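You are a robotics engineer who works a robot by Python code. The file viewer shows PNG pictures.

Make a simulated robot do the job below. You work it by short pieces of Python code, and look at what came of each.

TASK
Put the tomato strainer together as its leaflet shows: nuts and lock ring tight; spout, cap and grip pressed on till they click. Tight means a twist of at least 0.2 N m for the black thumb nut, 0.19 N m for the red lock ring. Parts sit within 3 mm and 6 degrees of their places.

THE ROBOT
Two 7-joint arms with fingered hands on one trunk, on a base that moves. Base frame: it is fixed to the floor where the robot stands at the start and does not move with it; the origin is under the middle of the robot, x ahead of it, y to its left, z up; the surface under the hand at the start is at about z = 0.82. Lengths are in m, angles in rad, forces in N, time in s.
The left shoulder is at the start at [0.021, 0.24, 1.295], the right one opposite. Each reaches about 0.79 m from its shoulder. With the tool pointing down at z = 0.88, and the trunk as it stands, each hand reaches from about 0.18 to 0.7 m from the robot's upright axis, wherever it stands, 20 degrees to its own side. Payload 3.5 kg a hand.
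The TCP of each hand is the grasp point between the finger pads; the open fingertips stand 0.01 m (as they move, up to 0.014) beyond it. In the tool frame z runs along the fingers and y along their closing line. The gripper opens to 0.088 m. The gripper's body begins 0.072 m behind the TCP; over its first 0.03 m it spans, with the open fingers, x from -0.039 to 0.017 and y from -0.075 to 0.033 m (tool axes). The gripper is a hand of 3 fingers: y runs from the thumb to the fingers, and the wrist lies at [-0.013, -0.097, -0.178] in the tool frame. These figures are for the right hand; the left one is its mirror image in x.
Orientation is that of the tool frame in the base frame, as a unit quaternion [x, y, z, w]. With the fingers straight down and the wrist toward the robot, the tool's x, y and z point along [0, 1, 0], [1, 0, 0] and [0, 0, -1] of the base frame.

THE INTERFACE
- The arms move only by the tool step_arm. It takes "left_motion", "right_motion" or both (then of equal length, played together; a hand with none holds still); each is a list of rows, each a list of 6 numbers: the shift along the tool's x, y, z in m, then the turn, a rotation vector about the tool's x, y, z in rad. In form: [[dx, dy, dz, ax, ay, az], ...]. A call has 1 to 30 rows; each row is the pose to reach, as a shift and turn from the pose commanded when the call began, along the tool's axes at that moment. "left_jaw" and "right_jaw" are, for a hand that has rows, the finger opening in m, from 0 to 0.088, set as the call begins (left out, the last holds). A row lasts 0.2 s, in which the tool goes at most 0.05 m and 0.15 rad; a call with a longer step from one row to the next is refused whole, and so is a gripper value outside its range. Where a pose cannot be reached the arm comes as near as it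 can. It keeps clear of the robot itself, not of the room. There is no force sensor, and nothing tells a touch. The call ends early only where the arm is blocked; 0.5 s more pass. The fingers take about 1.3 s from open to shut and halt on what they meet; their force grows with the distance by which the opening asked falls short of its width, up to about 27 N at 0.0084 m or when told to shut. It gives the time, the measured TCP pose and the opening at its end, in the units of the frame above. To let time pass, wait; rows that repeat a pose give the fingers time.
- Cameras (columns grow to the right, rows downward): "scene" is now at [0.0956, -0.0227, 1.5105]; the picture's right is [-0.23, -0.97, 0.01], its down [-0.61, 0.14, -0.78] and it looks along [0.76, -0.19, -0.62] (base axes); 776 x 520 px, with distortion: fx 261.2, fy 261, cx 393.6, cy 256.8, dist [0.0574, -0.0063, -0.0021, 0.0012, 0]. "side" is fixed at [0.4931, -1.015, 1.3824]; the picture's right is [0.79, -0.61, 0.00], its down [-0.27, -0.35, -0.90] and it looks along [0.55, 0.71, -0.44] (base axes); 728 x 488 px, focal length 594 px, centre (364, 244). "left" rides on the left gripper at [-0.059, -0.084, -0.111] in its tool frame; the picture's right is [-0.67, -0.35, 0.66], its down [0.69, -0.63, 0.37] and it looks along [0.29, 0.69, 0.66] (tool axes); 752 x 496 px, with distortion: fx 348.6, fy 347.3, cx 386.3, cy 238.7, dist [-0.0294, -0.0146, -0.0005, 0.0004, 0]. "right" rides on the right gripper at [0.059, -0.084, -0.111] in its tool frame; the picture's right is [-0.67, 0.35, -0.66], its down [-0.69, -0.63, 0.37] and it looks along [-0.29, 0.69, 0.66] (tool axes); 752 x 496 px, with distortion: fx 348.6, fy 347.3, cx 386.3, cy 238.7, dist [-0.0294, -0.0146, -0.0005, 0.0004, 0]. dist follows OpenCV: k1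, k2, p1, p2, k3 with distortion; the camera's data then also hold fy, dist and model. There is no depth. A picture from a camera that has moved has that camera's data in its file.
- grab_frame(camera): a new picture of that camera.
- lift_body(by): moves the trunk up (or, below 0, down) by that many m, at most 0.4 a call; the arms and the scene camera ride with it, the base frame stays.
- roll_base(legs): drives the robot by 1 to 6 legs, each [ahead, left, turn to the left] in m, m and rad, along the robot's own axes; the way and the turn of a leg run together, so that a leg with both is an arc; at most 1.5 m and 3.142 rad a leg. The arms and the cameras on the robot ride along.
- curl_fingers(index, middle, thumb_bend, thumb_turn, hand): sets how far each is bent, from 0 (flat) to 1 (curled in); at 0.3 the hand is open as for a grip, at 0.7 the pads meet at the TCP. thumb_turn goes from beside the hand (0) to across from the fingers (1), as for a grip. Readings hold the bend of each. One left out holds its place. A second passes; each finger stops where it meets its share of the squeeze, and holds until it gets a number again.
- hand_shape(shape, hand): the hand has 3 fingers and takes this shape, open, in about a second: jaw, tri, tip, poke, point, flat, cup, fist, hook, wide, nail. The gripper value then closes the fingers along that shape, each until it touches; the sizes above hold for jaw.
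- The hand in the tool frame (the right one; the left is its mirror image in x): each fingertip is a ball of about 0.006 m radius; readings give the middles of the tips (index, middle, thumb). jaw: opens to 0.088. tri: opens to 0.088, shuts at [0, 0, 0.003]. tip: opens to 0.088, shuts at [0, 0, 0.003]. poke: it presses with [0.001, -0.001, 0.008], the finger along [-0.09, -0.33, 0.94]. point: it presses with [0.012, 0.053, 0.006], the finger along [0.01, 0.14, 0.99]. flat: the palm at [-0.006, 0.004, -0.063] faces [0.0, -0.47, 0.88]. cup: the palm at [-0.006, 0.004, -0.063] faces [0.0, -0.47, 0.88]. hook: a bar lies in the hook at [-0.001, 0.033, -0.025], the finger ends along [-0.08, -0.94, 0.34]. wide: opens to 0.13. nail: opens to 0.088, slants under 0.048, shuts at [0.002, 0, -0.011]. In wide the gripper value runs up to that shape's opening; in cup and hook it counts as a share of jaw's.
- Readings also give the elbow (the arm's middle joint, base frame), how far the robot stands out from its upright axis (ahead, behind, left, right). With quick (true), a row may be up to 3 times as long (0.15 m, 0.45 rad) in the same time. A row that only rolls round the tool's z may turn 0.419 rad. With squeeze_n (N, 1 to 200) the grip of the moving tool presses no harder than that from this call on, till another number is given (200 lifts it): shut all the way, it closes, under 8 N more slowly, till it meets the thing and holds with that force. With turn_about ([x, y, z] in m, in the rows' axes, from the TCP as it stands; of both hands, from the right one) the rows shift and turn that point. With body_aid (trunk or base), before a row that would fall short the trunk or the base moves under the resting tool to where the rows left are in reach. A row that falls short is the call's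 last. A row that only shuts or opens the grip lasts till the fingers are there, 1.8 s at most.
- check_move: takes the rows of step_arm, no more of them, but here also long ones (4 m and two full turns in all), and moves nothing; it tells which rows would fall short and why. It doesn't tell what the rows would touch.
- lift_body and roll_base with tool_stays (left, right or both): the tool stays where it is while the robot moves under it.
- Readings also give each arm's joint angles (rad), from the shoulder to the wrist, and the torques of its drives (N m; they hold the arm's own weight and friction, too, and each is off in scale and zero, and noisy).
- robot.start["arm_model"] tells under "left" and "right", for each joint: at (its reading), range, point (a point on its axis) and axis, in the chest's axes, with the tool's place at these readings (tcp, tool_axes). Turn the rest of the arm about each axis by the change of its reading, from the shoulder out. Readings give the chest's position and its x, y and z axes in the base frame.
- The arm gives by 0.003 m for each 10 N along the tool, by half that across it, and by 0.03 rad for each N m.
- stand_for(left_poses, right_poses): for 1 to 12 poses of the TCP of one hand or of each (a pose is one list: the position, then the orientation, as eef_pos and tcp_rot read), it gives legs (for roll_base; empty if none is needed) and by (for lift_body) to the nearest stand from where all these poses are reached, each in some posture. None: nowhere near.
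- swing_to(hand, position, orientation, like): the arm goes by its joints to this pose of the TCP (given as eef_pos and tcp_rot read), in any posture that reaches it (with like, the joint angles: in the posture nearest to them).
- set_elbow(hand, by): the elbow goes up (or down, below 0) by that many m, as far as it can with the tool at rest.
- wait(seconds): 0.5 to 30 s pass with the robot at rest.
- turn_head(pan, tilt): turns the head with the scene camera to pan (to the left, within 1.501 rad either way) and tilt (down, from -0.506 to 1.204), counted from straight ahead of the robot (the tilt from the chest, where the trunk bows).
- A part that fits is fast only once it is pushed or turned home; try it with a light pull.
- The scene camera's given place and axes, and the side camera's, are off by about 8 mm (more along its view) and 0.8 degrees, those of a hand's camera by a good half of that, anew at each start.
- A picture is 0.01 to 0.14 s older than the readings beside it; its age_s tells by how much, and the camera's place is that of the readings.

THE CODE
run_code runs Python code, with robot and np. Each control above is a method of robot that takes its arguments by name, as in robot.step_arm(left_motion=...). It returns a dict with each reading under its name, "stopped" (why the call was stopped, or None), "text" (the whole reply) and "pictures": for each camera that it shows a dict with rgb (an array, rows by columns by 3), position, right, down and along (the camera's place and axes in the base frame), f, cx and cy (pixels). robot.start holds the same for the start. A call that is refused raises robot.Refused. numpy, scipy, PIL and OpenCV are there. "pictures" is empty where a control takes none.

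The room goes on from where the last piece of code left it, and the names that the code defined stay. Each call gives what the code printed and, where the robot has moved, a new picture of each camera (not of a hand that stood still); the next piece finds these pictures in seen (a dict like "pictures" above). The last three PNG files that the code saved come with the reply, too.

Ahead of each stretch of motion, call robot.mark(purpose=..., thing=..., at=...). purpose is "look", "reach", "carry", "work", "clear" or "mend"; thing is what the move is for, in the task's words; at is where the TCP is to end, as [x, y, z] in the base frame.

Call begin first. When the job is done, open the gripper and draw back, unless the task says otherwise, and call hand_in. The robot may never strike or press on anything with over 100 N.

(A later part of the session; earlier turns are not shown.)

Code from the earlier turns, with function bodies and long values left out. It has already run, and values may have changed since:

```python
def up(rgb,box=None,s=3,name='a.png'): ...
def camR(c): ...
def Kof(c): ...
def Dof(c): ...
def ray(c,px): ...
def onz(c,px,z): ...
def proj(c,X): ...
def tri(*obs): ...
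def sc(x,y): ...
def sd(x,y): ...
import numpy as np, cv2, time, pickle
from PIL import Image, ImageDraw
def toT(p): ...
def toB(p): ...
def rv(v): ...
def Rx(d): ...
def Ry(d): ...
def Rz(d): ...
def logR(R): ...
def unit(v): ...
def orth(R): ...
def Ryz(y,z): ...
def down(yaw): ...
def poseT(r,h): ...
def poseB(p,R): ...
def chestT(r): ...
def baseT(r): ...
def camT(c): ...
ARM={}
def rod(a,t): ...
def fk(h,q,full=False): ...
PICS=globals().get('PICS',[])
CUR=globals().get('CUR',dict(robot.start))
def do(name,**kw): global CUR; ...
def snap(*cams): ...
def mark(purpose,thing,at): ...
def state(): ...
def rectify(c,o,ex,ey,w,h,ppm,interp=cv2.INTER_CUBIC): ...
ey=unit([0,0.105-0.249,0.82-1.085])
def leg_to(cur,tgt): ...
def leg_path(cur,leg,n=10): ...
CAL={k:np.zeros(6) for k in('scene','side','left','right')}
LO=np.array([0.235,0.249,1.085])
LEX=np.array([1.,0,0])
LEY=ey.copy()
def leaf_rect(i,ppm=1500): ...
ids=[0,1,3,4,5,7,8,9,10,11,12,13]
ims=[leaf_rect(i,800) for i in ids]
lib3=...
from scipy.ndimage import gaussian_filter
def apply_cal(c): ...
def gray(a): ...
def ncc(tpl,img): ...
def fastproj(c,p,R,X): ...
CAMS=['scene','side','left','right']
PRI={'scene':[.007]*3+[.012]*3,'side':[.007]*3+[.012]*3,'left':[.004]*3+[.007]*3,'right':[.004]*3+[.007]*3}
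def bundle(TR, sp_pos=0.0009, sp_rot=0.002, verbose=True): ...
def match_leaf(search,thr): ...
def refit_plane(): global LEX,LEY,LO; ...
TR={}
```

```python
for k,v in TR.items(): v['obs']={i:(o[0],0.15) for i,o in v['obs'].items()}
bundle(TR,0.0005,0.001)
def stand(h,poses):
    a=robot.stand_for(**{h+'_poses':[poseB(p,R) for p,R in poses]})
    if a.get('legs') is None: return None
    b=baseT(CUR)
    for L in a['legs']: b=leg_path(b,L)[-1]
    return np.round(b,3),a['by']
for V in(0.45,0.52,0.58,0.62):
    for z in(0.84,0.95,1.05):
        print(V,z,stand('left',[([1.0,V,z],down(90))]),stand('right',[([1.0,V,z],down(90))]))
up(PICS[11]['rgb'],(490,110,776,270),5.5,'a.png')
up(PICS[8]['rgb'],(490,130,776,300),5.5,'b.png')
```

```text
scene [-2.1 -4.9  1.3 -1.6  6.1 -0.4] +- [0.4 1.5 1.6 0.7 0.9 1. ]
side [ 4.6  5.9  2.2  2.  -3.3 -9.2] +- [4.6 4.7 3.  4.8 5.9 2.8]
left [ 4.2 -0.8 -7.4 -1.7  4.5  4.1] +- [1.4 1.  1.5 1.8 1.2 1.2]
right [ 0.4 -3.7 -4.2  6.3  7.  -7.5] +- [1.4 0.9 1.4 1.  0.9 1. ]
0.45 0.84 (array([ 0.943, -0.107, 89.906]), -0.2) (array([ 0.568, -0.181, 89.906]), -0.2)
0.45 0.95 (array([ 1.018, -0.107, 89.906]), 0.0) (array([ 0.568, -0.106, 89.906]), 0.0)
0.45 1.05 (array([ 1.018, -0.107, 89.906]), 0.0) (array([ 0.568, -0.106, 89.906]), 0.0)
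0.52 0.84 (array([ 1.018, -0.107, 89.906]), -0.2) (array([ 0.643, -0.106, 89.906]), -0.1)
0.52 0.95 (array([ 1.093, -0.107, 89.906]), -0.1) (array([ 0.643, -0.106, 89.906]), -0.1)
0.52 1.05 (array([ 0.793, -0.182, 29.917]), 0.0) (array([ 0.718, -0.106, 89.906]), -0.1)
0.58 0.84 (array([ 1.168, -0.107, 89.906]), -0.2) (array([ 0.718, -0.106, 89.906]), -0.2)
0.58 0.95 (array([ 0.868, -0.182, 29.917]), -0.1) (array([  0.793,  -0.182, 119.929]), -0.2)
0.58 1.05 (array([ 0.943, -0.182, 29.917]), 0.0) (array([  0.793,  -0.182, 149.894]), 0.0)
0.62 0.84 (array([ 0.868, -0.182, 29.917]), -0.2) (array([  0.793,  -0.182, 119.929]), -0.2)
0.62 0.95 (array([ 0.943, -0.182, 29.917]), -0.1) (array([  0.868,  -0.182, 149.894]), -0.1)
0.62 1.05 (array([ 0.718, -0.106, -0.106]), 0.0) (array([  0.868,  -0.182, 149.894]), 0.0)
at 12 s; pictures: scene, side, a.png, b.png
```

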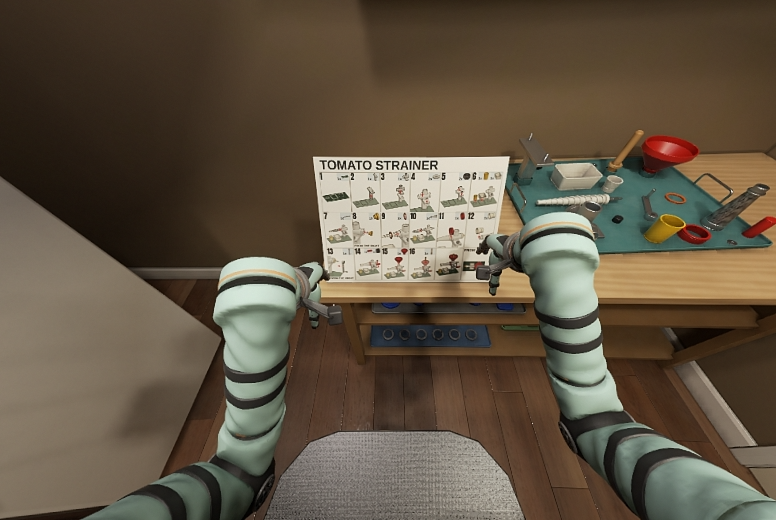

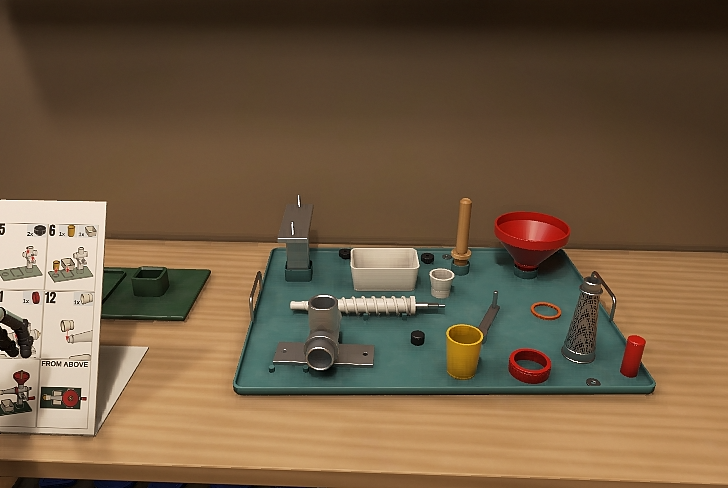

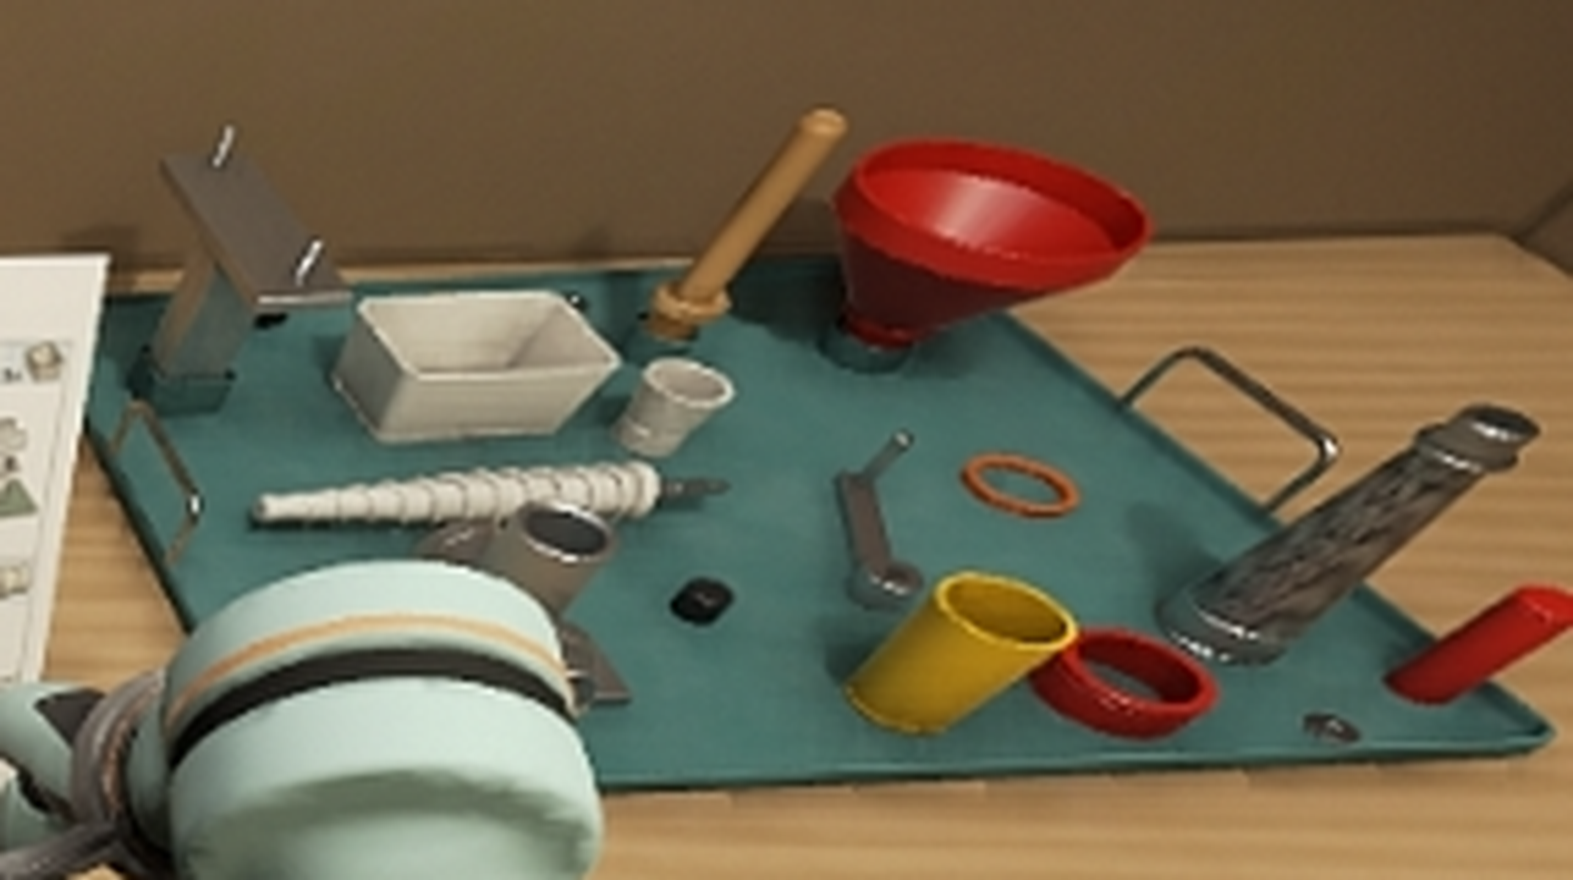

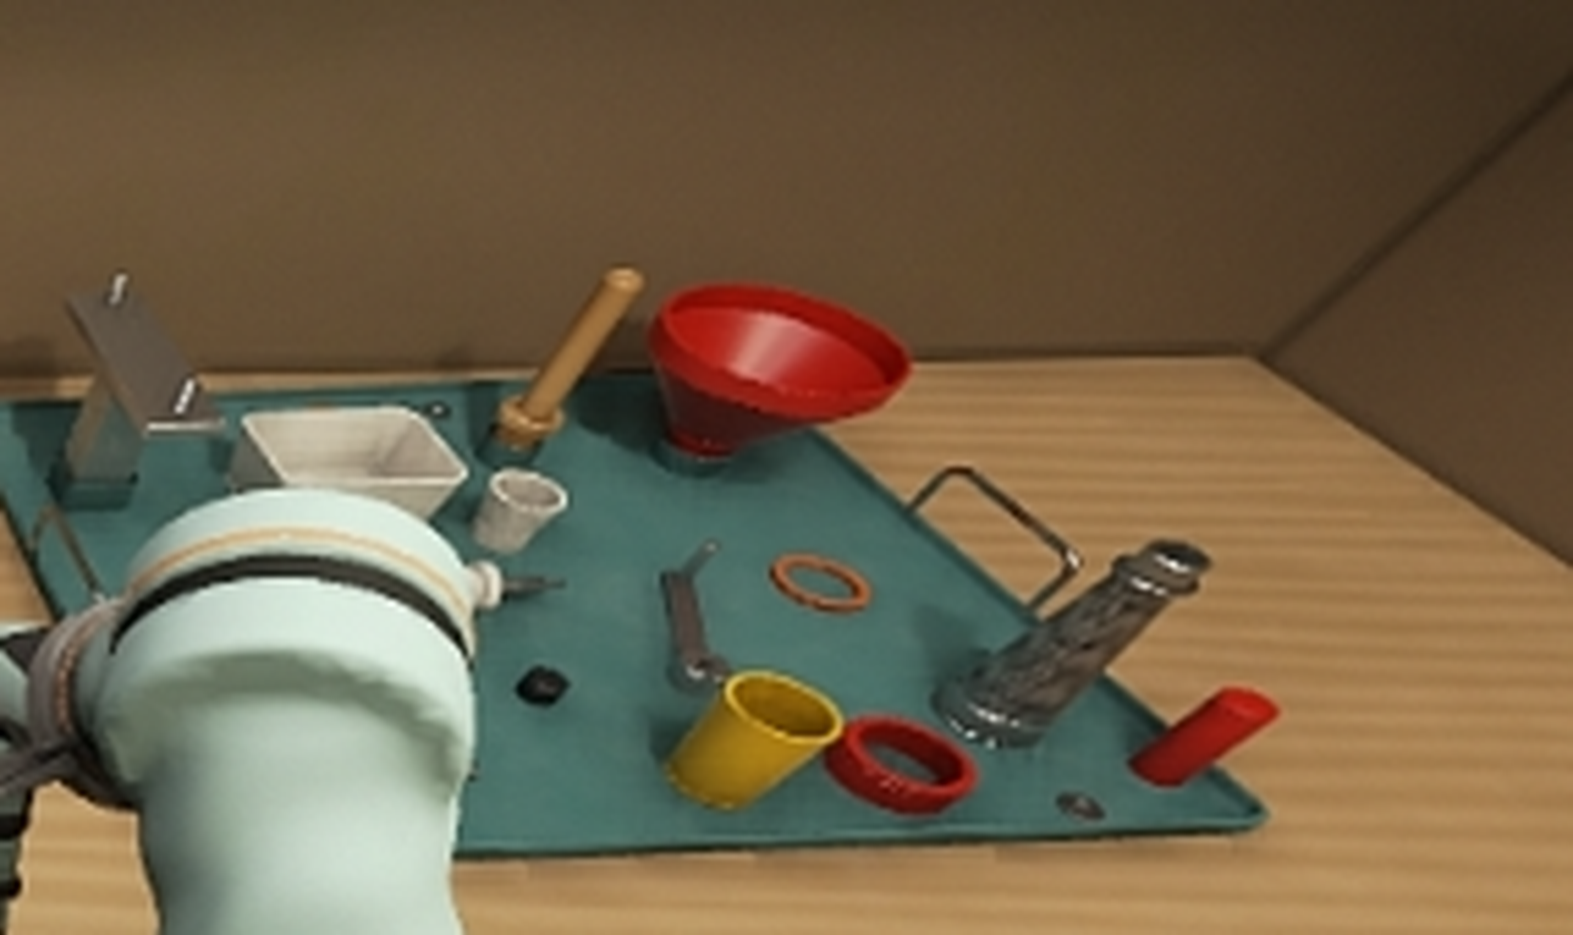

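```python
CR={11:(490,110,5.5),8:(490,130,5.5),0:(230,150,4),1:(220,180,3.5)}
def cpx(i,p): x0,y0,s=CR[i]; return np.array([x0+(p[0]+.5)/s-.5,y0+(p[1]+.5)/s-.5])
man={'studF':{11:(229,128),8:(121,274),0:(513,275),1:(275,52)},'studN':{11:(318,242),8:(191,379),0:(625,303),1:(254,146)},
'pusher':{11:(826,120),8:(626,276),0:(668,158),1:(861,68)},'gasket':{11:(1021,484),8:(821,583),0:(802,243),1:(1141,457)},
'washerN':{11:(1330,727),8:(1079,805),0:(945,268),1:(1306,707)},'pin':{11:(903,439),8:(711,547),1:(965,393)},
'cup':{11:(1006,611),8:(783,708),0:(897,288),1:(856,540)},'spout':{11:(688,381),8:(527,491),0:(714,269),1:(777,330)},
'screen':{11:(1497,422),8:(1180,555),0:(908,166),1:(1302,352)},'grip':{8:(1250,704),0:(943,204),1:(1459,560)},
'cap':{11:(707,594),8:(545,682),1:(692,541)},'neck':{11:(563,528),0:(820,351),1:(360,426)},'ring':{11:(1130,667),8:(905,752),1:(1086,625)},
'hopper':{11:(1002,199),8:(787,336),0:(712,155),1:(1094,162)},'washerF':{8:(437,410),1:(794,268)},'shaft':{11:(726,486),8:(565,584),1:(789,440)},
'tip':{11:(257,510),0:(684,418),1:(246,437)},'baseBR':{0:(478,491)},'hub':{11:(892,578),8:(703,667),0:(836,295)}}
for n,o in man.items():
    obs={i:(cpx(i,p),1.2 if n in('hopper','tip') else 0.5) for i,p in o.items()}
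    if n=='baseBR': obs[1]=(np.array([211,269.]),1.0)
    TR['m_'+n]=dict(X=tri(*[(PICS[i],v[0]) for i,v in obs.items()])[0],obs=obs)
bundle(TR,0.0005,0.001)
for n in man:
    t=TR['m_'+n]; print(n,t['X'],np.round(t['sd']*1e3,1),[np.round(np.linalg.norm(proj(PICS[i],t['X'])-o[0]),1) for i,o in t['obs'].items()])
print(onz(PICS[1],[sd(440,250),sd(727,263)],0.837),onz(PICS[0],sc(598,292),0.835))
print(onz(PICS[1],[sd(458,308),sd(698,308),sd(690,240),sd(458,240)],0.87))
print(onz(PICS[1],[sd(227,597),sd(509,607),sd(187,635),sd(538,644),sd(541,578)],0.829))
print(onz(PICS[1],[sd(203,203),sd(308,203),sd(328,87),sd(232,87)],0.95))
a=rectify(PICS[2],[0.33,0.56,0.828],[1,0,0],[0,-1,0],0.4,0.22,3000); b=rectify(PICS[0],[0.33,0.56,0.828],[1,0,0],[0,-1,0],0.4,0.22,3000)
Image.fromarray(np.vstack([a,b])).save('a.png')
```

```text
scene [-2.1 -4.7  1.4 -1.5  6.  -0.4] +- [0.4 1.4 1.5 0.7 0.9 1. ]
side [ 3.4  2.3  4.2 -4.7 -2.6 -6. ] +- [3.3 2.8 1.7 2.6 3.7 1.2]
left [ 4.3 -0.7 -7.4 -1.6  4.5  4. ] +- [1.4 1.  1.4 1.8 1.2 1.2]
right [ 0.4 -3.7 -4.1  6.3  6.9 -7.4] +- [1.4 0.9 1.4 1.  0.9 1. ]
studF [0.8687 0.5801 0.9652] [1.5 2.4 2.6] [np.float64(0.2), np.float64(0.2), np.float64(0.3), np.float64(0.2)]
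studN [0.8753 0.4559 0.9649] [1.3 1.9 2.5] [np.float64(0.2), np.float64(0.5), np.float64(0.4), np.float64(0.3)]
pusher [1.1804 0.552  0.973 ] [2.2 2.6 2.6] [np.float64(0.1), np.float64(0.2), np.float64(0.1), np.float64(0.2)]
gasket [1.3124 0.4108 0.8279] [2.7 2.5 2.9] [np.float64(0.3), np.float64(0.1), np.float64(0.2), np.float64(0.2)]
washerN [1.3359 0.2248 0.8258] [2.5 1.8 2.8] [np.float64(0.1), np.float64(0.2), np.float64(0.2), np.float64(0.1)]
pin [1.223  0.4102 0.8621] [2.3 2.5 2.8] [np.float64(0.3), np.float64(0.3), np.float64(0.0)]
cup [1.1495 0.2444 0.8893] [1.6 1.6 2.5] [np.float64(0.2), np.float64(0.4), np.float64(0.3), np.float64(0.0)]
spout [1.1367 0.4667 0.8637] [2.  2.3 2.7] [np.float64(0.3), np.float64(0.2), np.float64(0.2), np.float64(0.2)]
screen [1.3331 0.2931 0.9543] [2.4 2.  2.5] [np.float64(0.1), np.float64(0.2), np.float64(0.3), np.float64(0.0)]
grip [1.3961 0.2509 0.8823] [2.8 2.2 2.8] [np.float64(0.2), np.float64(0.3), np.float64(0.1)]
cap [1.088  0.3159 0.8367] [1.6 2.  2.7] [np.float64(0.1), np.float64(0.4), np.float64(0.3)]
neck [0.9445 0.2722 0.921 ] [1.2 1.6 2.4] [np.float64(0.2), np.float64(0.3), np.float64(0.1)]
ring [1.2499 0.2524 0.843 ] [2.1 2.  2.7] [np.float64(0.4), np.float64(0.4), np.float64(0.4)]
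hopper [1.306  0.545  0.9264] [4.  5.  3.6] [np.float64(0.2), np.float64(0.5), np.float64(0.4), np.float64(0.5)]
washerF [1.1605 0.6104 0.8253] [2.7 4.6 3.6] [np.float64(0.1), np.float64(0.1)]
shaft [1.1386 0.3986 0.8406] [1.9 2.4 2.8] [np.float64(0.3), np.float64(0.1), np.float64(0.2)]
tip [0.8756 0.3872 0.8416] [2.  4.  3.7] [np.float64(0.5), np.float64(0.3), np.float64(0.2)]
baseBR [0.7008 0.5277 0.8281] [2.  2.7 3.4] [np.float64(0.4), np.float64(0.7)]
hub [1.182  0.3223 0.8404] [5.2 3.8 4.5] [np.float64(0.2), np.float64(0.2), np.float64(0.3)]
[[0.9557 0.6007 0.837 ]
 [1.12   0.5918 0.837 ]] [1.0682 0.5918 0.835 ]
[[0.9738 0.4706 0.87  ]
 [1.0967 0.4761 0.87  ]
 [1.0959 0.554  0.87  ]
 [0.9693 0.5483 0.87  ]]
[[0.8832 0.2764 0.829 ]
 [1.007  0.2744 0.829 ]
 [0.8704 0.2489 0.829 ]
 [1.0202 0.249  0.829 ]
 [1.0205 0.2963 0.829 ]]
[[0.8553 0.4227 0.95  ]
 [0.9052 0.425  0.95  ]
 [0.8984 0.5695 0.95  ]
 [0.8468 0.5671 0.95  ]]
at 12 s; pictures: a.png
```

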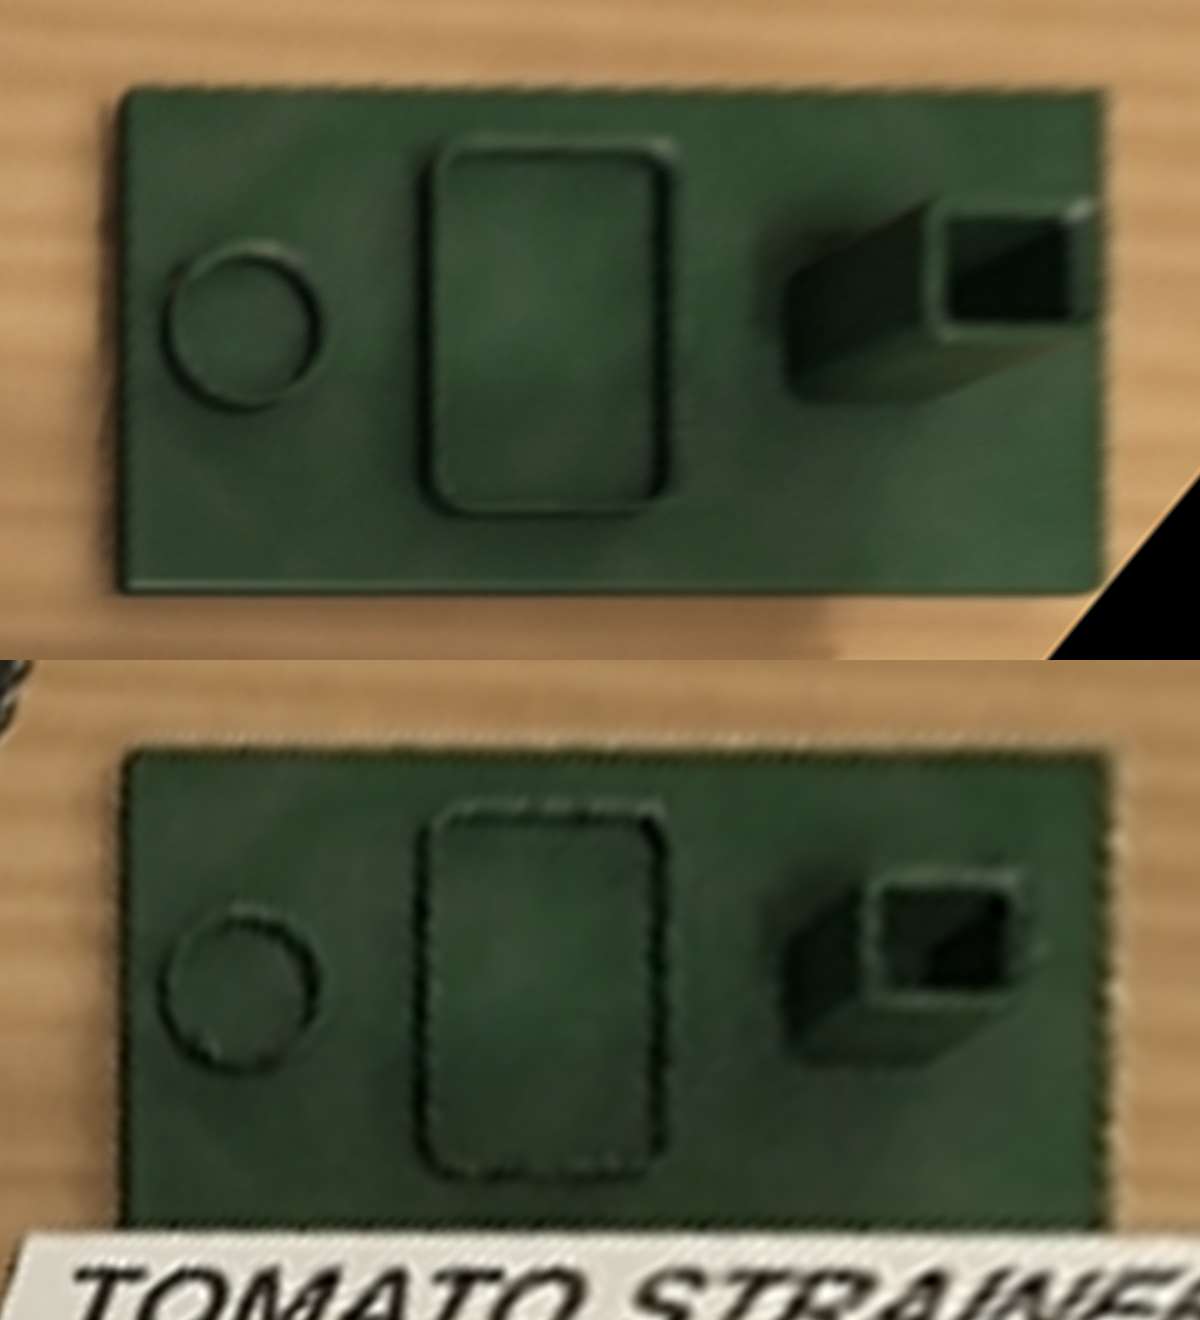

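```python
lib4=r'''
def ik(h,p,R,q,it=60,elb=None,we=0.3):
    # p,R in chest frame; minimal-motion IK from q; optional wished elbow (chest frame)
    q=np.array(q,float); lim=ARM[h]['lim']
    for k in range(it):
        pc,Rc,pts,ax=fk(h,q,True)
        e=np.r_[p-pc,0.25*logR(R@Rc.T)]
        J=np.r_[np.cross(ax,pc-pts).T,0.25*ax.T]
        m=np.minimum(q-lim[:,0],lim[:,1]-q); Wi=np.diag(np.clip(m/0.25,0.05,1))
        Jp=Wi@J.T@np.linalg.inv(J@Wi@J.T+1e-5*np.eye(6)); dq=Jp@e
        if elb is not None and k<it-15:
            Je=np.zeros((3,7)); Je[:,:3]=np.cross(ax[:3],pts[3]-pts[:3]).T
            n=np.linalg.svd(J)[2][-1]; je=Je@n
            dq+=n*np.clip(0.5*(je@(elb-pts[3]))/(je@je+1e-3),-0.15,0.15)
        elif np.linalg.norm(e)<1e-5: break
        s=np.abs(dq).max()
        if s>0.3: dq*=0.3/s
        q=np.clip(q+dq,lim[:,0]+0.02,lim[:,1]-0.02)
    pc,Rc=fk(h,q)
    return q,np.linalg.norm(p-pc)+0.1*np.linalg.norm(logR(R@Rc.T))
CHZ=np.array([0.925,1.0945,1.1943,1.2945,1.38]); CHX=np.array([0.045,0.017,-0.0013,-0.0210,-0.038]); CHP=np.array([16,9.3,5.3,1.3,-2.1])
def chest_at(b,z):
    Rb=Rz(b[2]); return np.array([b[0],b[1],z])+Rb@[np.interp(z,CHZ,CHX),0,0], Rb@Ry(np.interp(z,CHZ,CHP))
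def hand_spheres(h,gap):
    g=gap/2+0.006; S=[]
    def seg(a,b,ra,rb,n):
        for t in np.linspace(0,1,n): S.append(list(np.array(a)*(1-t)+np.array(b)*t)+[ra*(1-t)+rb*t])
    for x0,x1 in((0.005,0.010),(-0.009,-0.014)):
        k=(x1,0.028+0.45*g,-0.045)
        seg((x0,g,0.003),k,0.0065,0.010,6); seg(k,(x1,0.018,-0.088),0.010,0.013,4)
    k=(0,-0.022-0.45*g,-0.043)
    seg((0,-g,0.002),k,0.007,0.012,6); seg(k,(-0.002,-0.04,-0.08),0.013,0.02,4)
    seg((-0.011,-0.01,-0.095),(-0.012,-0.055,-0.122),0.028,0.034,3)
    seg((-0.012,-0.067,-0.138),(-0.013,-0.097,-0.178),0.042,0.055,3)
    seg((0.063,-0.092,-0.119),(0.025,-0.075,-0.135),0.022,0.014,3)
    S=np.array(S)
    if h=='left': S[:,0]*=-1
    return S
def body_spheres(h,q,ch,gap):
    c,C=ch; p,R,pts,_=fk(h,q,True); S=hand_spheres(h,gap)
    A=[np.r_[pts[1]*(1-t)+pts[3]*t,0.06] for t in np.linspace(0.3,1,5)]+[np.r_[pts[3]*(1-t)+pts[5]*t,0.046] for t in np.linspace(0.15,0.9,8)]
    A=np.array(A); S=np.r_[np.c_[S[:,:3]@R.T+p,S[:,3]],A]; S[:,:3]=S[:,:3]@C.T+c
    return S
def d_box(P,c,hs,R=None):
    Q=np.abs((P-c)@(np.eye(3) if R is None else R))-hs
    return np.linalg.norm(np.maximum(Q,0),axis=1)+np.minimum(Q.max(1),0)
def d_cyl(P,a,b,r):
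    a=np.array(a,float);b=np.array(b,float);L=np.linalg.norm(b-a);u=(b-a)/L;t=(P-a)@u
    Q=np.c_[np.linalg.norm(P-a-t[:,None]*u,axis=1)-r,np.abs(t-L/2)-L/2]
    return np.linalg.norm(np.maximum(Q,0),axis=1)+np.minimum(Q.max(1),0)
def box(lo,hi): lo=np.array(lo,float);hi=np.array(hi,float); return ('b',(lo+hi)/2,(hi-lo)/2,None)
def cyl(u,v,z0,z1,r): return ('c',[u,v,z0],[u,v,z1],r)
def clearance(S,skip=()):
    out={}
    for n,o in OBS.items():
        if any(n.startswith(s) for s in skip): continue
        d=(d_box(S[:,:3],*o[1:]) if o[0]=='b' else d_cyl(S[:,:3],*o[1:]))-S[:,3]
        out[n]=(float(d.min()),int(d.argmin()))
    return out
def partname(k): return 'finger' if k<20 else 'thumb' if k<30 else 'palm' if k<33 else 'wrist' if k<36 else 'cam' if k<39 else 'upper' if k<44 else 'fore'
def worst(cl,n=3): return ' '.join('%s/%s %.0f'%(k,partname(v[1]),v[0]*1e3) for k,v in sorted(cl.items(),key=lambda kv:kv[1][0])[:n])
def qmargin(h,q): l=ARM[h]['lim']; return np.minimum(q-l[:,0],l[:,1]-q)
def interp_path(p0,R0,wps,v=0.035,w=0.13,ease=True):
    # wps: list of (p,R); returns poses, one per row, corners rounded
    P=[np.array(p0,float)]+[np.array(a[0],float) for a in wps]; Rs=[R0]+[a[1] for a in wps]
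    L=[max(np.linalg.norm(P[i+1]-P[i])/v,np.linalg.norm(logR(Rs[i].T@Rs[i+1]))/w,1e-6) for i in range(len(wps))]
    cum=np.r_[0,np.cumsum(L)]; T=cum[-1]
    if ease and T>2:
        n=int(np.ceil(T+1)); inc=np.ones(n); inc[0]=inc[-1]=0.5; s=np.cumsum(inc)/inc.sum()*T
    else: n=int(np.ceil(T-1e-9)); s=np.arange(1,n+1)/n*T
    out=[]
    for x in s:
        i=min(np.searchsorted(cum,x,'left')-1,len(L)-1); i=max(i,0); t=np.clip((x-cum[i])/L[i],0,1)
        out.append((P[i]*(1-t)+P[i+1]*t,Rs[i]@rv(t*logR(Rs[i].T@Rs[i+1]))))
    return out
def sim(h,poses,ch=None,q=None,gap=None,skip=(),verbose=True):
    ch=ch or chestT(CUR); q=np.array(CUR[h+'_joint angles']) if q is None else q; gap=CUR[h+'_finger_gap'] if gap is None else gap
    c,C=ch; W={}; emax=0; mm=np.ones(7)*9
    for p,R in poses:
        q,e=ik(h,C.T@(p-c),C.T@R,q); emax=max(emax,e); mm=np.minimum(mm,qmargin(h,q))
        for k,v in clearance(body_spheres(h,q,ch,gap),skip).items():
            if k not in W or v[0]<W[k][0]: W[k]=v
    if verbose: print(h,'n',len(poses),'err %.4f'%emax,'margin j%d %.2f'%(mm.argmin()+1,mm.min()),'| q',np.round(q,2),'elb',np.round(c+C@fk(h,q,True)[2][3],3),'|',worst(W,4))
    return q,emax,W,mm
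'''
open('lib4.py','w').write(lib4); exec(lib4)
Rl=np.array([[1,0,0],[0,0.5,0.866],[0,-0.866,0.5]]).T
OBS=dict(table=box([0.235,0.06,0.72],[1.77,0.68,0.82]),wall=box([-1,0.68,0],[2,0.9,2.5]),wallR=box([1.8,-2,0],[2,1,2.5]),
 leaflet=('b',np.array([0.4425,0.1755,0.9535]),np.array([0.212,0.153,0.004]),Rl),
 tray=box([0.8,0.195,0.82],[1.42,0.64,0.824]),handleL=box([0.795,0.36,0.82],[0.805,0.47,0.875]),handleR=box([1.41,0.36,0.82],[1.425,0.47,0.875]),
 gbase=box([0.37,0.365,0.82],[0.70,0.53,0.83]),socket=box([0.59,0.425,0.83],[0.645,0.48,0.86]),
 postP=box([0.846,0.44,0.94],[0.898,0.596,0.966]),postS=box([0.85,0.495,0.82],[0.895,0.54,0.94]),
 bodyN=cyl(0.9445,0.272,0.83,0.921,0.022),bodyT=('c',[0.9445,0.21,0.865],[0.9445,0.325,0.865],0.026),
 auger=('c',[0.875,0.39,0.841],[1.14,0.398,0.841],0.018),dish=box([0.97,0.47,0.82],[1.097,0.554,0.87]),
 cup=cyl(1.1495,0.2444,0.82,0.889,0.028),spout=cyl(1.137,0.467,0.82,0.864,0.022),screen=cyl(1.333,0.293,0.82,0.955,0.024),
 grip=cyl(1.396,0.251,0.82,0.883,0.012),ring=cyl(1.25,0.2524,0.82,0.843,0.032),hopperA=cyl(1.306,0.545,0.89,0.927,0.068),hopperB=cyl(1.306,0.545,0.82,0.89,0.04),
 pusher=cyl(1.1804,0.552,0.82,0.975,0.012),pusherB=cyl(1.1804,0.552,0.82,0.865,0.02),cap=cyl(1.088,0.316,0.82,0.84,0.011),pin=cyl(1.223,0.41,0.82,0.863,0.004),
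 nut1=cyl(0.9557,0.6007,0.82,0.838,0.012),nut2=cyl(1.12,0.592,0.82,0.838,0.012),bush=cyl(1.068,0.592,0.82,0.845,0.014))
for k,a in dict(TL=(314,157),TRr=(509,155)).items():
    d=ray(PICS[11],a);n=np.array([0,-.866,.5]);o=PICS[11]['position'];print(k,o+d*((np.array([0.432,0.175,0.9562])-o)@n)/(d@n))
r=robot.check_move(right_motion=[[0,0,-0.2,0,0,0],[0,0.1,-0.2,0,0,-1.5]]); print(r)
r=robot.check_move(right_motion=[[0,0,-0.2,0,0,0],[0,0.4,-0.2,0,0,0]]); print(r['text'])
```

```text
TL [0.2491 0.2474 1.0817]
TRr [0.6659 0.2487 1.0838]
{'stopped': None, 'text': 'every row is in reach\nright fingertips at the last pose, as now bent (base frame): [[0.514, -0.252, 1.16], [0.523, -0.241, 1.159], [0.589, -0.317, 1.161]]', 'every row is in reach': '', 'right fingertips at the last pose, as now bent (base frame)': [[0.514, -0.252, 1.16], [0.523, -0.241, 1.159], [0.589, -0.317, 1.161]], 'pictures': {}}
right hand would fall short: row 2 (row 2: the arm is stretched; short by 0.111 m and 0.0 rad; no clear posture reaches the last pose from here; it does with the base 0.2 m ahead and 0.0 to the left; with body_aid the robot looks for a place from which the rows are in reach)
right fingertips at the last pose, as now bent (base frame): [[0.773, -0.01, 1.159], [0.784, -0.019, 1.158], [0.713, -0.09, 1.16]]
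at 12 s; pictures: scene, side
```

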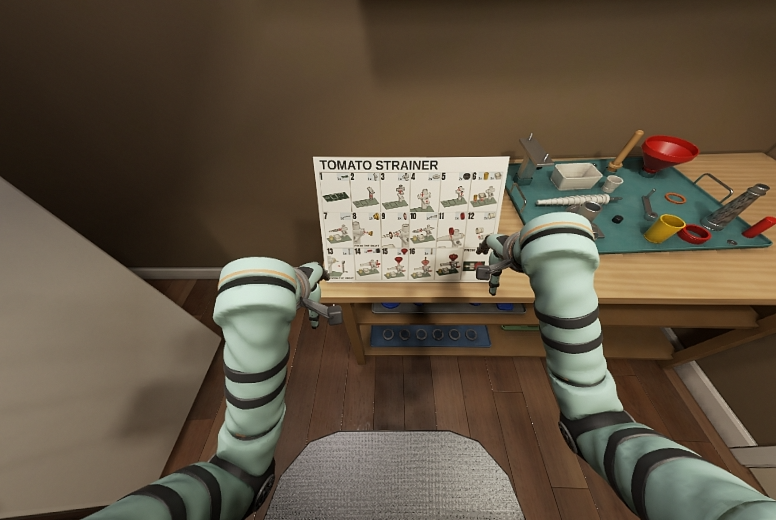

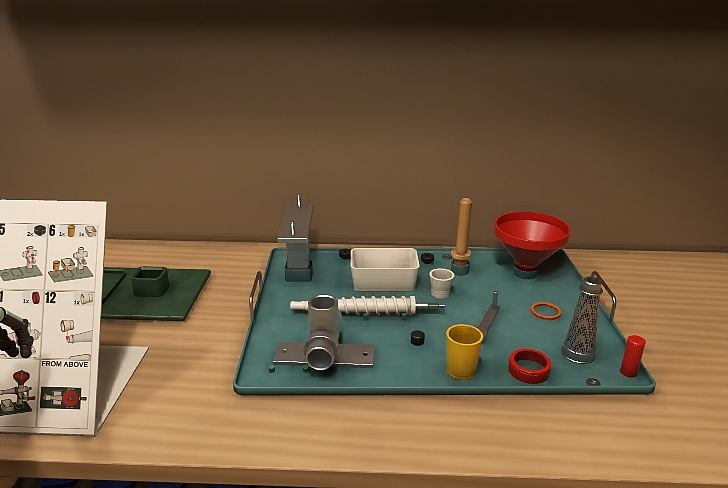

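```python
OBS['leaflet']=('b',np.array([0.457,0.1755,0.9535]),np.array([0.212,0.152,0.004]),Rl)
lib5=r'''
def roll(a,yaw=90,pitch=0):
    # tool y along table yaw; tool z leans by a deg (positive: toward +U when yaw=90); pitch>0 leans z along y
    return Rz(yaw-90)@Ry(-a)@down(90)@Rx(-pitch)
def rows_from(p0,R0,poses): return [list(map(float,np.r_[R0.T@(p-p0),logR(R0.T@R)])) for p,R in poses]
CMD=globals().get('CMD',{})
def resync(*hs):
    for h in hs or('left','right'): CMD[h]=poseT(CUR,h)
def go(left=None,right=None,v=0.035,w=0.13,ref='meas',hold=0,ease=True,quiet=False,**kw):
    W={h:x for h,x in(('left',left),('right',right)) if x is not None}; paths={}; refs={}
    for h,x in W.items():
        rf=ref[h] if isinstance(ref,dict) else ref
        refs[h]=poseT(CUR,h) if rf=='meas' else CMD[h]
        paths[h]=interp_path(*refs[h],x,v,w,ease)
    n=max(len(p) for p in paths.values())
    for h in paths:
        if len(paths[h])<n:
            k=len(paths[h])/n; paths[h]=interp_path(*refs[h],W[h],v*k,w*k,ease)
            while len(paths[h])>n: k*=1.03; paths[h]=interp_path(*refs[h],W[h],v*k,w*k,ease)
        paths[h]+=[paths[h][-1]]*(n+hold-len(paths[h]))
    return play(paths,refs,quiet,**kw)
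def play(paths,refs=None,quiet=False,**kw):
    refs=dict(refs or {h:CMD[h] for h in paths}); n=len(list(paths.values())[0]); r=None
    for s in range(0,n,30):
        a={h+'_motion':rows_from(*refs[h],paths[h][s:s+30]) for h in paths}
        r=do('step_arm',**a,**kw)
        for h in paths: refs[h]=paths[h][min(s+30,n)-1]; CMD[h]=refs[h]
        kw={k:v for k,v in kw.items() if not k.endswith('_jaw')}
        if r['stopped'] or 'short' in r['text']:
            print('!!',[l for l in r['text'].split('\n') if not l.startswith(('left_','right_','chest','robot x','stands','trunk','head'))]); resync(*paths); break
    if not quiet:
        for h in paths: report(h)
    return r
def report(h):
    p,R=poseT(CUR,h); c,C=CMD[h]
    print(h,'t %.1f'%CUR['t'],p,'dp',np.round((p-c)*1e3,1),'dr',np.round(logR(R@C.T)*1e3,0),'gap',CUR[h+'_finger_gap'],'elb',np.round(toT(CUR[h+'_elbow']),3),'q',np.round(CUR[h+'_joint angles'],2),'chz %.3f'%CUR['chest position'][2])
def drive(*tg,**kw):
    b=baseT(CUR); legs=[]
    for t in tg: legs.append(leg_to(b,t)); b=np.array(t,float)
    r=do('roll_base',legs=legs,**kw); resync(); print('base',baseT(CUR)); return r
def lift(z,**kw):
    r=do('lift_body',by=float(z-CUR['chest position'][2]),**kw); resync(); return r
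def check(h,wps,v=0.035,w=0.13,**kw):
    p0,R0=poseT(CUR,h); path=interp_path(p0,R0,wps,v,w); out=sim(h,path,**kw); return out
def snapc(*cams):
    out=snap(*cams)
    for c in out: apply_cal(c)
    return out
def carry_pose(p,R,b0,b1,dz=0):
    Rr=Rz(b1[2]-b0[2]); return Rr@(p-[b0[0],b0[1],0])+[b1[0],b1[1],dz],Rr@R
'''
open('lib5.py','w').write(lib5); exec(lib5); resync()
print(roll(-70),roll(0,90,30))
b0=baseT(CUR)
for b,zc in(([0.76,-0.125,90],1.194),([0.72,-0.125,90],1.194),([0.76,-0.125,90],1.14),([0.76,-0.125,90],1.094)):
    ch=chest_at(b,zc); print(b,zc)
    p0,R0=carry_pose(*poseT(CUR,'right'),b0,b,zc-1.194)
    for a,yaw in((-65,90),(-60,90)):
        Rg=roll(a,yaw)
        q,_,_,_=sim('right',interp_path(p0,R0,[(p0+[0,0,0.1],roll(-20))]),ch,verbose=False)
        q,_,_,_=sim('right',interp_path(p0+[0,0,0.1],roll(-20),[(np.array([0.94,0.5,0.97]),Rg),(np.array([0.872,0.518,0.895]),Rg)]),ch,q,gap=0.06,skip=('postS','postP'))
        q,_,_,_=sim('right',interp_path([0.872,0.518,0.895],Rg,[([0.872,0.518,0.97],Rg),([0.617,0.452,0.97],Rg),([0.617,0.452,0.9],Rg)]),ch,q,gap=0.035,skip=('postS','postP'))
```

```text
[[-0.342   0.     -0.9397]
 [ 0.      1.      0.    ]
 [ 0.9397 -0.     -0.342 ]] [[-1.     0.     0.   ]
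 [ 0.     0.866  0.5  ]
 [ 0.     0.5   -0.866]]
[0.76, -0.125, 90] 1.194
right n 10 err 0.0000 margin j6 0.02 | q [ 0.96 -0.13  1.    0.94  1.02 -1.51  0.19] elb [0.943 0.154 1.003] | bodyN/fore 19 dish/palm 28 auger/wrist 47 bodyT/fore 53
right n 13 err 0.0000 margin j2 0.02 | q [ 0.7  -0.37  0.12  1.08  0.83 -0.84  0.5 ] elb [0.871 0.081 0.97 ] | socket/finger 24 bodyN/fore 27 handleL/wrist 34 dish/palm 45
right n 10 err 0.0000 margin j6 0.02 | q [ 0.94 -0.13  0.91  1.    0.98 -1.5   0.23] elb [0.941 0.15  1.   ] | bodyN/fore 22 dish/palm 36 tray/finger 55 bodyT/fore 56
right n 13 err 0.0000 margin j2 0.02 | q [ 0.71 -0.37  0.09  1.11  0.71 -0.88  0.6 ] elb [0.87  0.083 0.972] | socket/finger 24 bodyN/fore 31 handleL/wrist 49 dish/palm 53
[0.72, -0.125, 90] 1.194
right n 10 err 0.0000 margin j6 0.02 | q [ 0.97 -0.05  1.06  0.9   1.05 -1.59  0.18] elb [0.926 0.161 1.008] | bodyN/fore 19 dish/palm 28 auger/wrist 47 bodyT/fore 51
right n 13 err 0.0000 margin j2 0.02 | q [ 0.66 -0.37  0.21  1.19  0.88 -0.99  0.47] elb [0.835 0.072 0.961] | socket/finger 24 bodyN/fore 27 handleL/wrist 34 dish/palm 45
right n 10 err 0.0000 margin j6 0.02 | q [ 0.95 -0.06  0.98  0.97  1.01 -1.57  0.22] elb [0.922 0.157 1.003] | bodyN/fore 23 dish/palm 36 tray/finger 55 bodyT/fore 56
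right n 13 err 0.0000 margin j2 0.02 | q [ 0.67 -0.37  0.18  1.21  0.77 -1.02  0.55] elb [0.834 0.074 0.963] | socket/finger 24 bodyN/fore 31 handleL/wrist 49 dish/palm 53
[0.76, -0.125, 90] 1.14
right n 10 err 0.0000 margin j6 0.02 | q [ 1.05 -0.21  1.06  1.2   1.   -1.72  0.39] elb [0.914 0.162 0.956] | bodyN/fore -10 bodyT/fore 20 table/upper 22 dish/palm 28
right n 13 err 0.0000 margin j2 0.02 | q [ 0.72 -0.37  0.06  1.29  0.74 -1.01  0.76] elb [0.867 0.085 0.912] | bodyN/fore -1 socket/finger 24 bodyT/fore 27 table/upper 32
right n 10 err 0.0000 margin j6 0.02 | q [ 1.01 -0.2   0.94  1.24  0.97 -1.7   0.43] elb [0.918 0.158 0.95 ] | bodyN/fore -9 bodyT/fore 18 table/upper 23 dish/palm 36
right n 13 err 0.0000 margin j2 0.02 | q [ 0.74 -0.37  0.04  1.31  0.66 -1.07  0.82] elb [0.865 0.089 0.915] | bodyN/fore 0 bodyT/upper 24 socket/finger 24 table/upper 35
[0.76, -0.125, 90] 1.094
right n 10 err 0.0000 margin j6 0.02 | q [ 1.15 -0.26  1.1   1.36  0.99 -1.89  0.54] elb [0.894 0.175 0.924] | bodyN/fore -31 table/upper -23 bodyT/fore -3 tray/upper 9
right n 13 err 0.0000 margin j2 0.02 | q [ 0.78 -0.38  0.03  1.43  0.71 -1.15  0.93] elb [0.863 0.096 0.868] | bodyN/fore -22 table/upper -12 bodyT/upper 5 socket/finger 24
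right n 10 err 0.0000 margin j6 0.02 | q [ 1.11 -0.24  0.99  1.38  0.96 -1.87  0.57] elb [0.9   0.172 0.917] | bodyN/fore -30 table/upper -21 bodyT/upper -8 tray/upper 8
right n 13 err 0.0000 margin j2 0.02 | q [ 0.8  -0.38  0.02  1.44  0.64 -1.22  0.98] elb [0.861 0.101 0.873] | bodyN/fore -23 table/upper -7 bodyT/upper -1 socket/finger 24
at 12 s; pictures: none, as the robot has not moved
```

```python
b1=np.array([0.76,-0.13,90.]); b0=baseT(CUR)
def sim_drive(b0,tgts,zc,qs,gaps=(0.088,0.088),skip=()):
    for h,q,g in zip(('left','right'),qs,gaps):
        W={}; b=np.array(b0,float)
        for t in tgts:
            for bb in leg_path(b,leg_to(b,t),25):
                for k,v in clearance(body_spheres(h,q,chest_at(bb,zc),g),skip).items():
                    if k not in W or v[0]<W[k][0]: W[k]=v
            b=np.array(t,float)
        print('drive',h,worst(W,4))
ch=chest_at(b0,1.22)
for pl,Rl_ in(([0.47,0.36,1.18],roll(0,90,35)),([0.47,0.38,1.18],roll(10,90,25))):
    pL,RL=carry_pose(np.array(pl),Rl_,b1,b0)
    pR,RR=carry_pose(np.array([0.93,0.36,1.05]),roll(-45),b1,b0)
    print(pL,pR)
    qL=sim('left',interp_path(*poseT(CUR,'left'),[(pL,RL)]),ch)[0]
    qR=sim('right',interp_path(*poseT(CUR,'right'),[(pR,RR)]),ch)[0]
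    sim_drive(b0,[b1],1.22,(qL,qR))
for h,p,R in(('left',pL,RL),('right',pR,RR)):
    print(robot.check_move(**{h+'_motion':rows_from(*poseT(CUR,h),[(p,R)])})['text'])
```

```text
[0.1286 0.0846 1.18  ] [0.5886 0.0838 1.05  ]
left n 10 err 0.0000 margin j4 0.05 | q [ 0.59  0.48  0.24  2.36  1.03 -2.01  0.93] elb [ 0.051 -0.191  1.006] | leaflet/finger 123 table/finger 143 gbase/finger 369 socket/finger 511
right n 8 err 0.0000 margin j4 0.32 | q [ 0.49  0.22  0.24  2.02  1.47 -1.99  1.24] elb [ 0.716 -0.216  0.963] | leaflet/finger 70 table/finger 138 tray/finger 249 gbase/finger 300
drive left leaflet/upper 41 table/upper 126 wall/finger 271 gbase/upper 271
drive right leaflet/finger 11 postP/finger 82 table/upper 83 bodyN/thumb 122
[0.1287 0.1046 1.18  ] [0.5886 0.0838 1.05  ]
left n 10 err 0.0000 margin j4 0.10 | q [ 0.76  0.35  0.37  2.19  1.25 -2.31  1.05] elb [ 0.095 -0.148  1.023] | leaflet/finger 122 table/finger 142 gbase/finger 367 socket/finger 510
right n 8 err 0.0000 margin j4 0.32 | q [ 0.49  0.22  0.24  2.02  1.47 -1.99  1.24] elb [ 0.716 -0.216  0.963] | leaflet/finger 70 table/finger 138 tray/finger 249 gbase/finger 300
drive left leaflet/upper 12 table/upper 143 gbase/upper 246 wall/finger 247
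drive right leaflet/finger 11 postP/finger 82 table/upper 83 bodyN/thumb 122
every row is in reach
left fingertips at the last pose, as now bent (base frame): [[0.195, 0.032, 1.2], [0.186, 0.042, 1.197], [0.139, -0.038, 1.159]]
every row is in reach
right fingertips at the last pose, as now bent (base frame): [[0.533, -0.27, 1.052], [0.541, -0.275, 1.041], [0.473, -0.349, 1.049]]
at 12 s; pictures: scene, side
```

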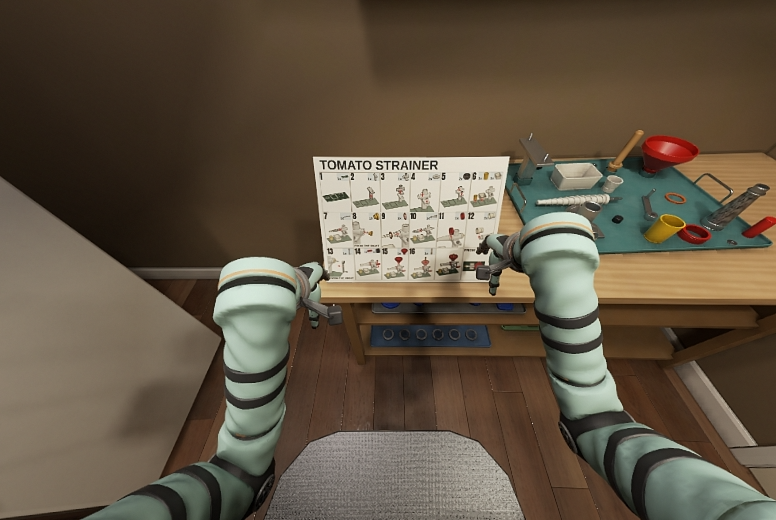

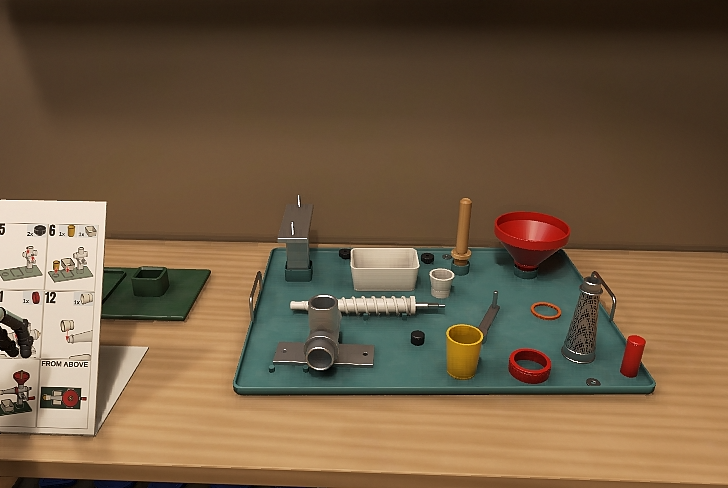

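```python
pL,RL=carry_pose(np.array([0.36,0.32,1.19]),roll(0,70,35),b1,b0)
pR,RR=carry_pose(np.array([0.98,0.38,1.05]),roll(-45),b1,b0)
qL=check('left',[(pL,RL)])[0]; qR=check('right',[(pR,RR)])[0]
sim_drive(b0,[b1],1.194,(qL,qR))
mark('reach','post',[0.98,0.38,1.05])
go(left=[(pL,RL)],right=[(pR,RR)],right_jaw=0.07)
sim_drive(b0,[b1],1.194,(np.array(CUR['left_joint angles']),np.array(CUR['right_joint angles'])))
state()
```

```text
left n 12 err 0.0160 margin j4 0.02 | q [ 0.66  0.59  0.81  2.1   1.87 -2.25  0.59] elb [ 0.012 -0.185  1.008] | leaflet/finger 124 table/finger 142 gbase/finger 371 socket/finger 515
right n 8 err 0.0000 margin j4 0.28 | q [ 0.62  0.26  0.42  1.92  1.63 -2.19  1.25] elb [ 0.722 -0.183  0.957] | leaflet/finger 53 table/finger 138 tray/finger 246 gbase/finger 291
drive left leaflet/upper 37 table/upper 128 gbase/upper 267 wall/finger 310
drive right leaflet/finger 27 table/upper 77 postP/finger 92 cup/upper 99
!! ['t: 13.9', 'left hand out of reach, approached as far as the arm can: row 3 (row 3: joint 4 at its end (1 is at the shoulder); short by 0.011 m and 0.017 rad)', "left joints allow a turn about the tool's z of: [5.585, -0.524]", "right joints allow a turn about the tool's z of: [0.698, -2.443]"]
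left t 13.9 [ 0.2266 -0.0094  1.0019] dp [0. 0. 0.] dr [0. 0. 0.] gap 0.0876 elb [ 0.189 -0.251  0.908] q [ 0.39 -0.02  0.    2.52  1.16 -2.75  1.22] chz 1.193
right t 13.9 [0.6127 0.0517 0.983 ] dp [0. 0. 0.] dr [0. 0. 0.] gap 0.0722 elb [ 0.713 -0.217  0.932] q [ 0.49  0.24  0.04  2.22  1.29 -2.44  1.34] chz 1.193
drive left leaflet/palm -16 table/upper 38 gbase/finger 179 socket/finger 179
drive right leaflet/finger 24 table/upper 54 bodyN/thumb 58 postP/finger 79
t 13.9 base [ 0.4179 -0.406  89.9057] chest [ 0.4162 -0.4075  1.1931] pitch 5.4 travel [-0.269, 0.186] out [0.52, 0.254, 0.3, 0.355]
left [ 0.2266 -0.0094  1.0019] y [0.0643 0.9914 0.1141] z [ 0.0244  0.1128 -0.9933] gap 0.0876 jaw elb [ 0.1895 -0.2514  0.9084] q [ 0.39 -0.02  0.    2.52  1.16 -2.75  1.22]
right [0.6127 0.0517 0.983 ] y [-0.0005  1.     -0.0053] z [-0.197  -0.0053 -0.9804] gap 0.0722 jaw elb [ 0.7135 -0.217   0.9317] q [ 0.49  0.24  0.04  2.22  1.29 -2.44  1.34]
at 14 s; pictures: scene, right, left, side
```

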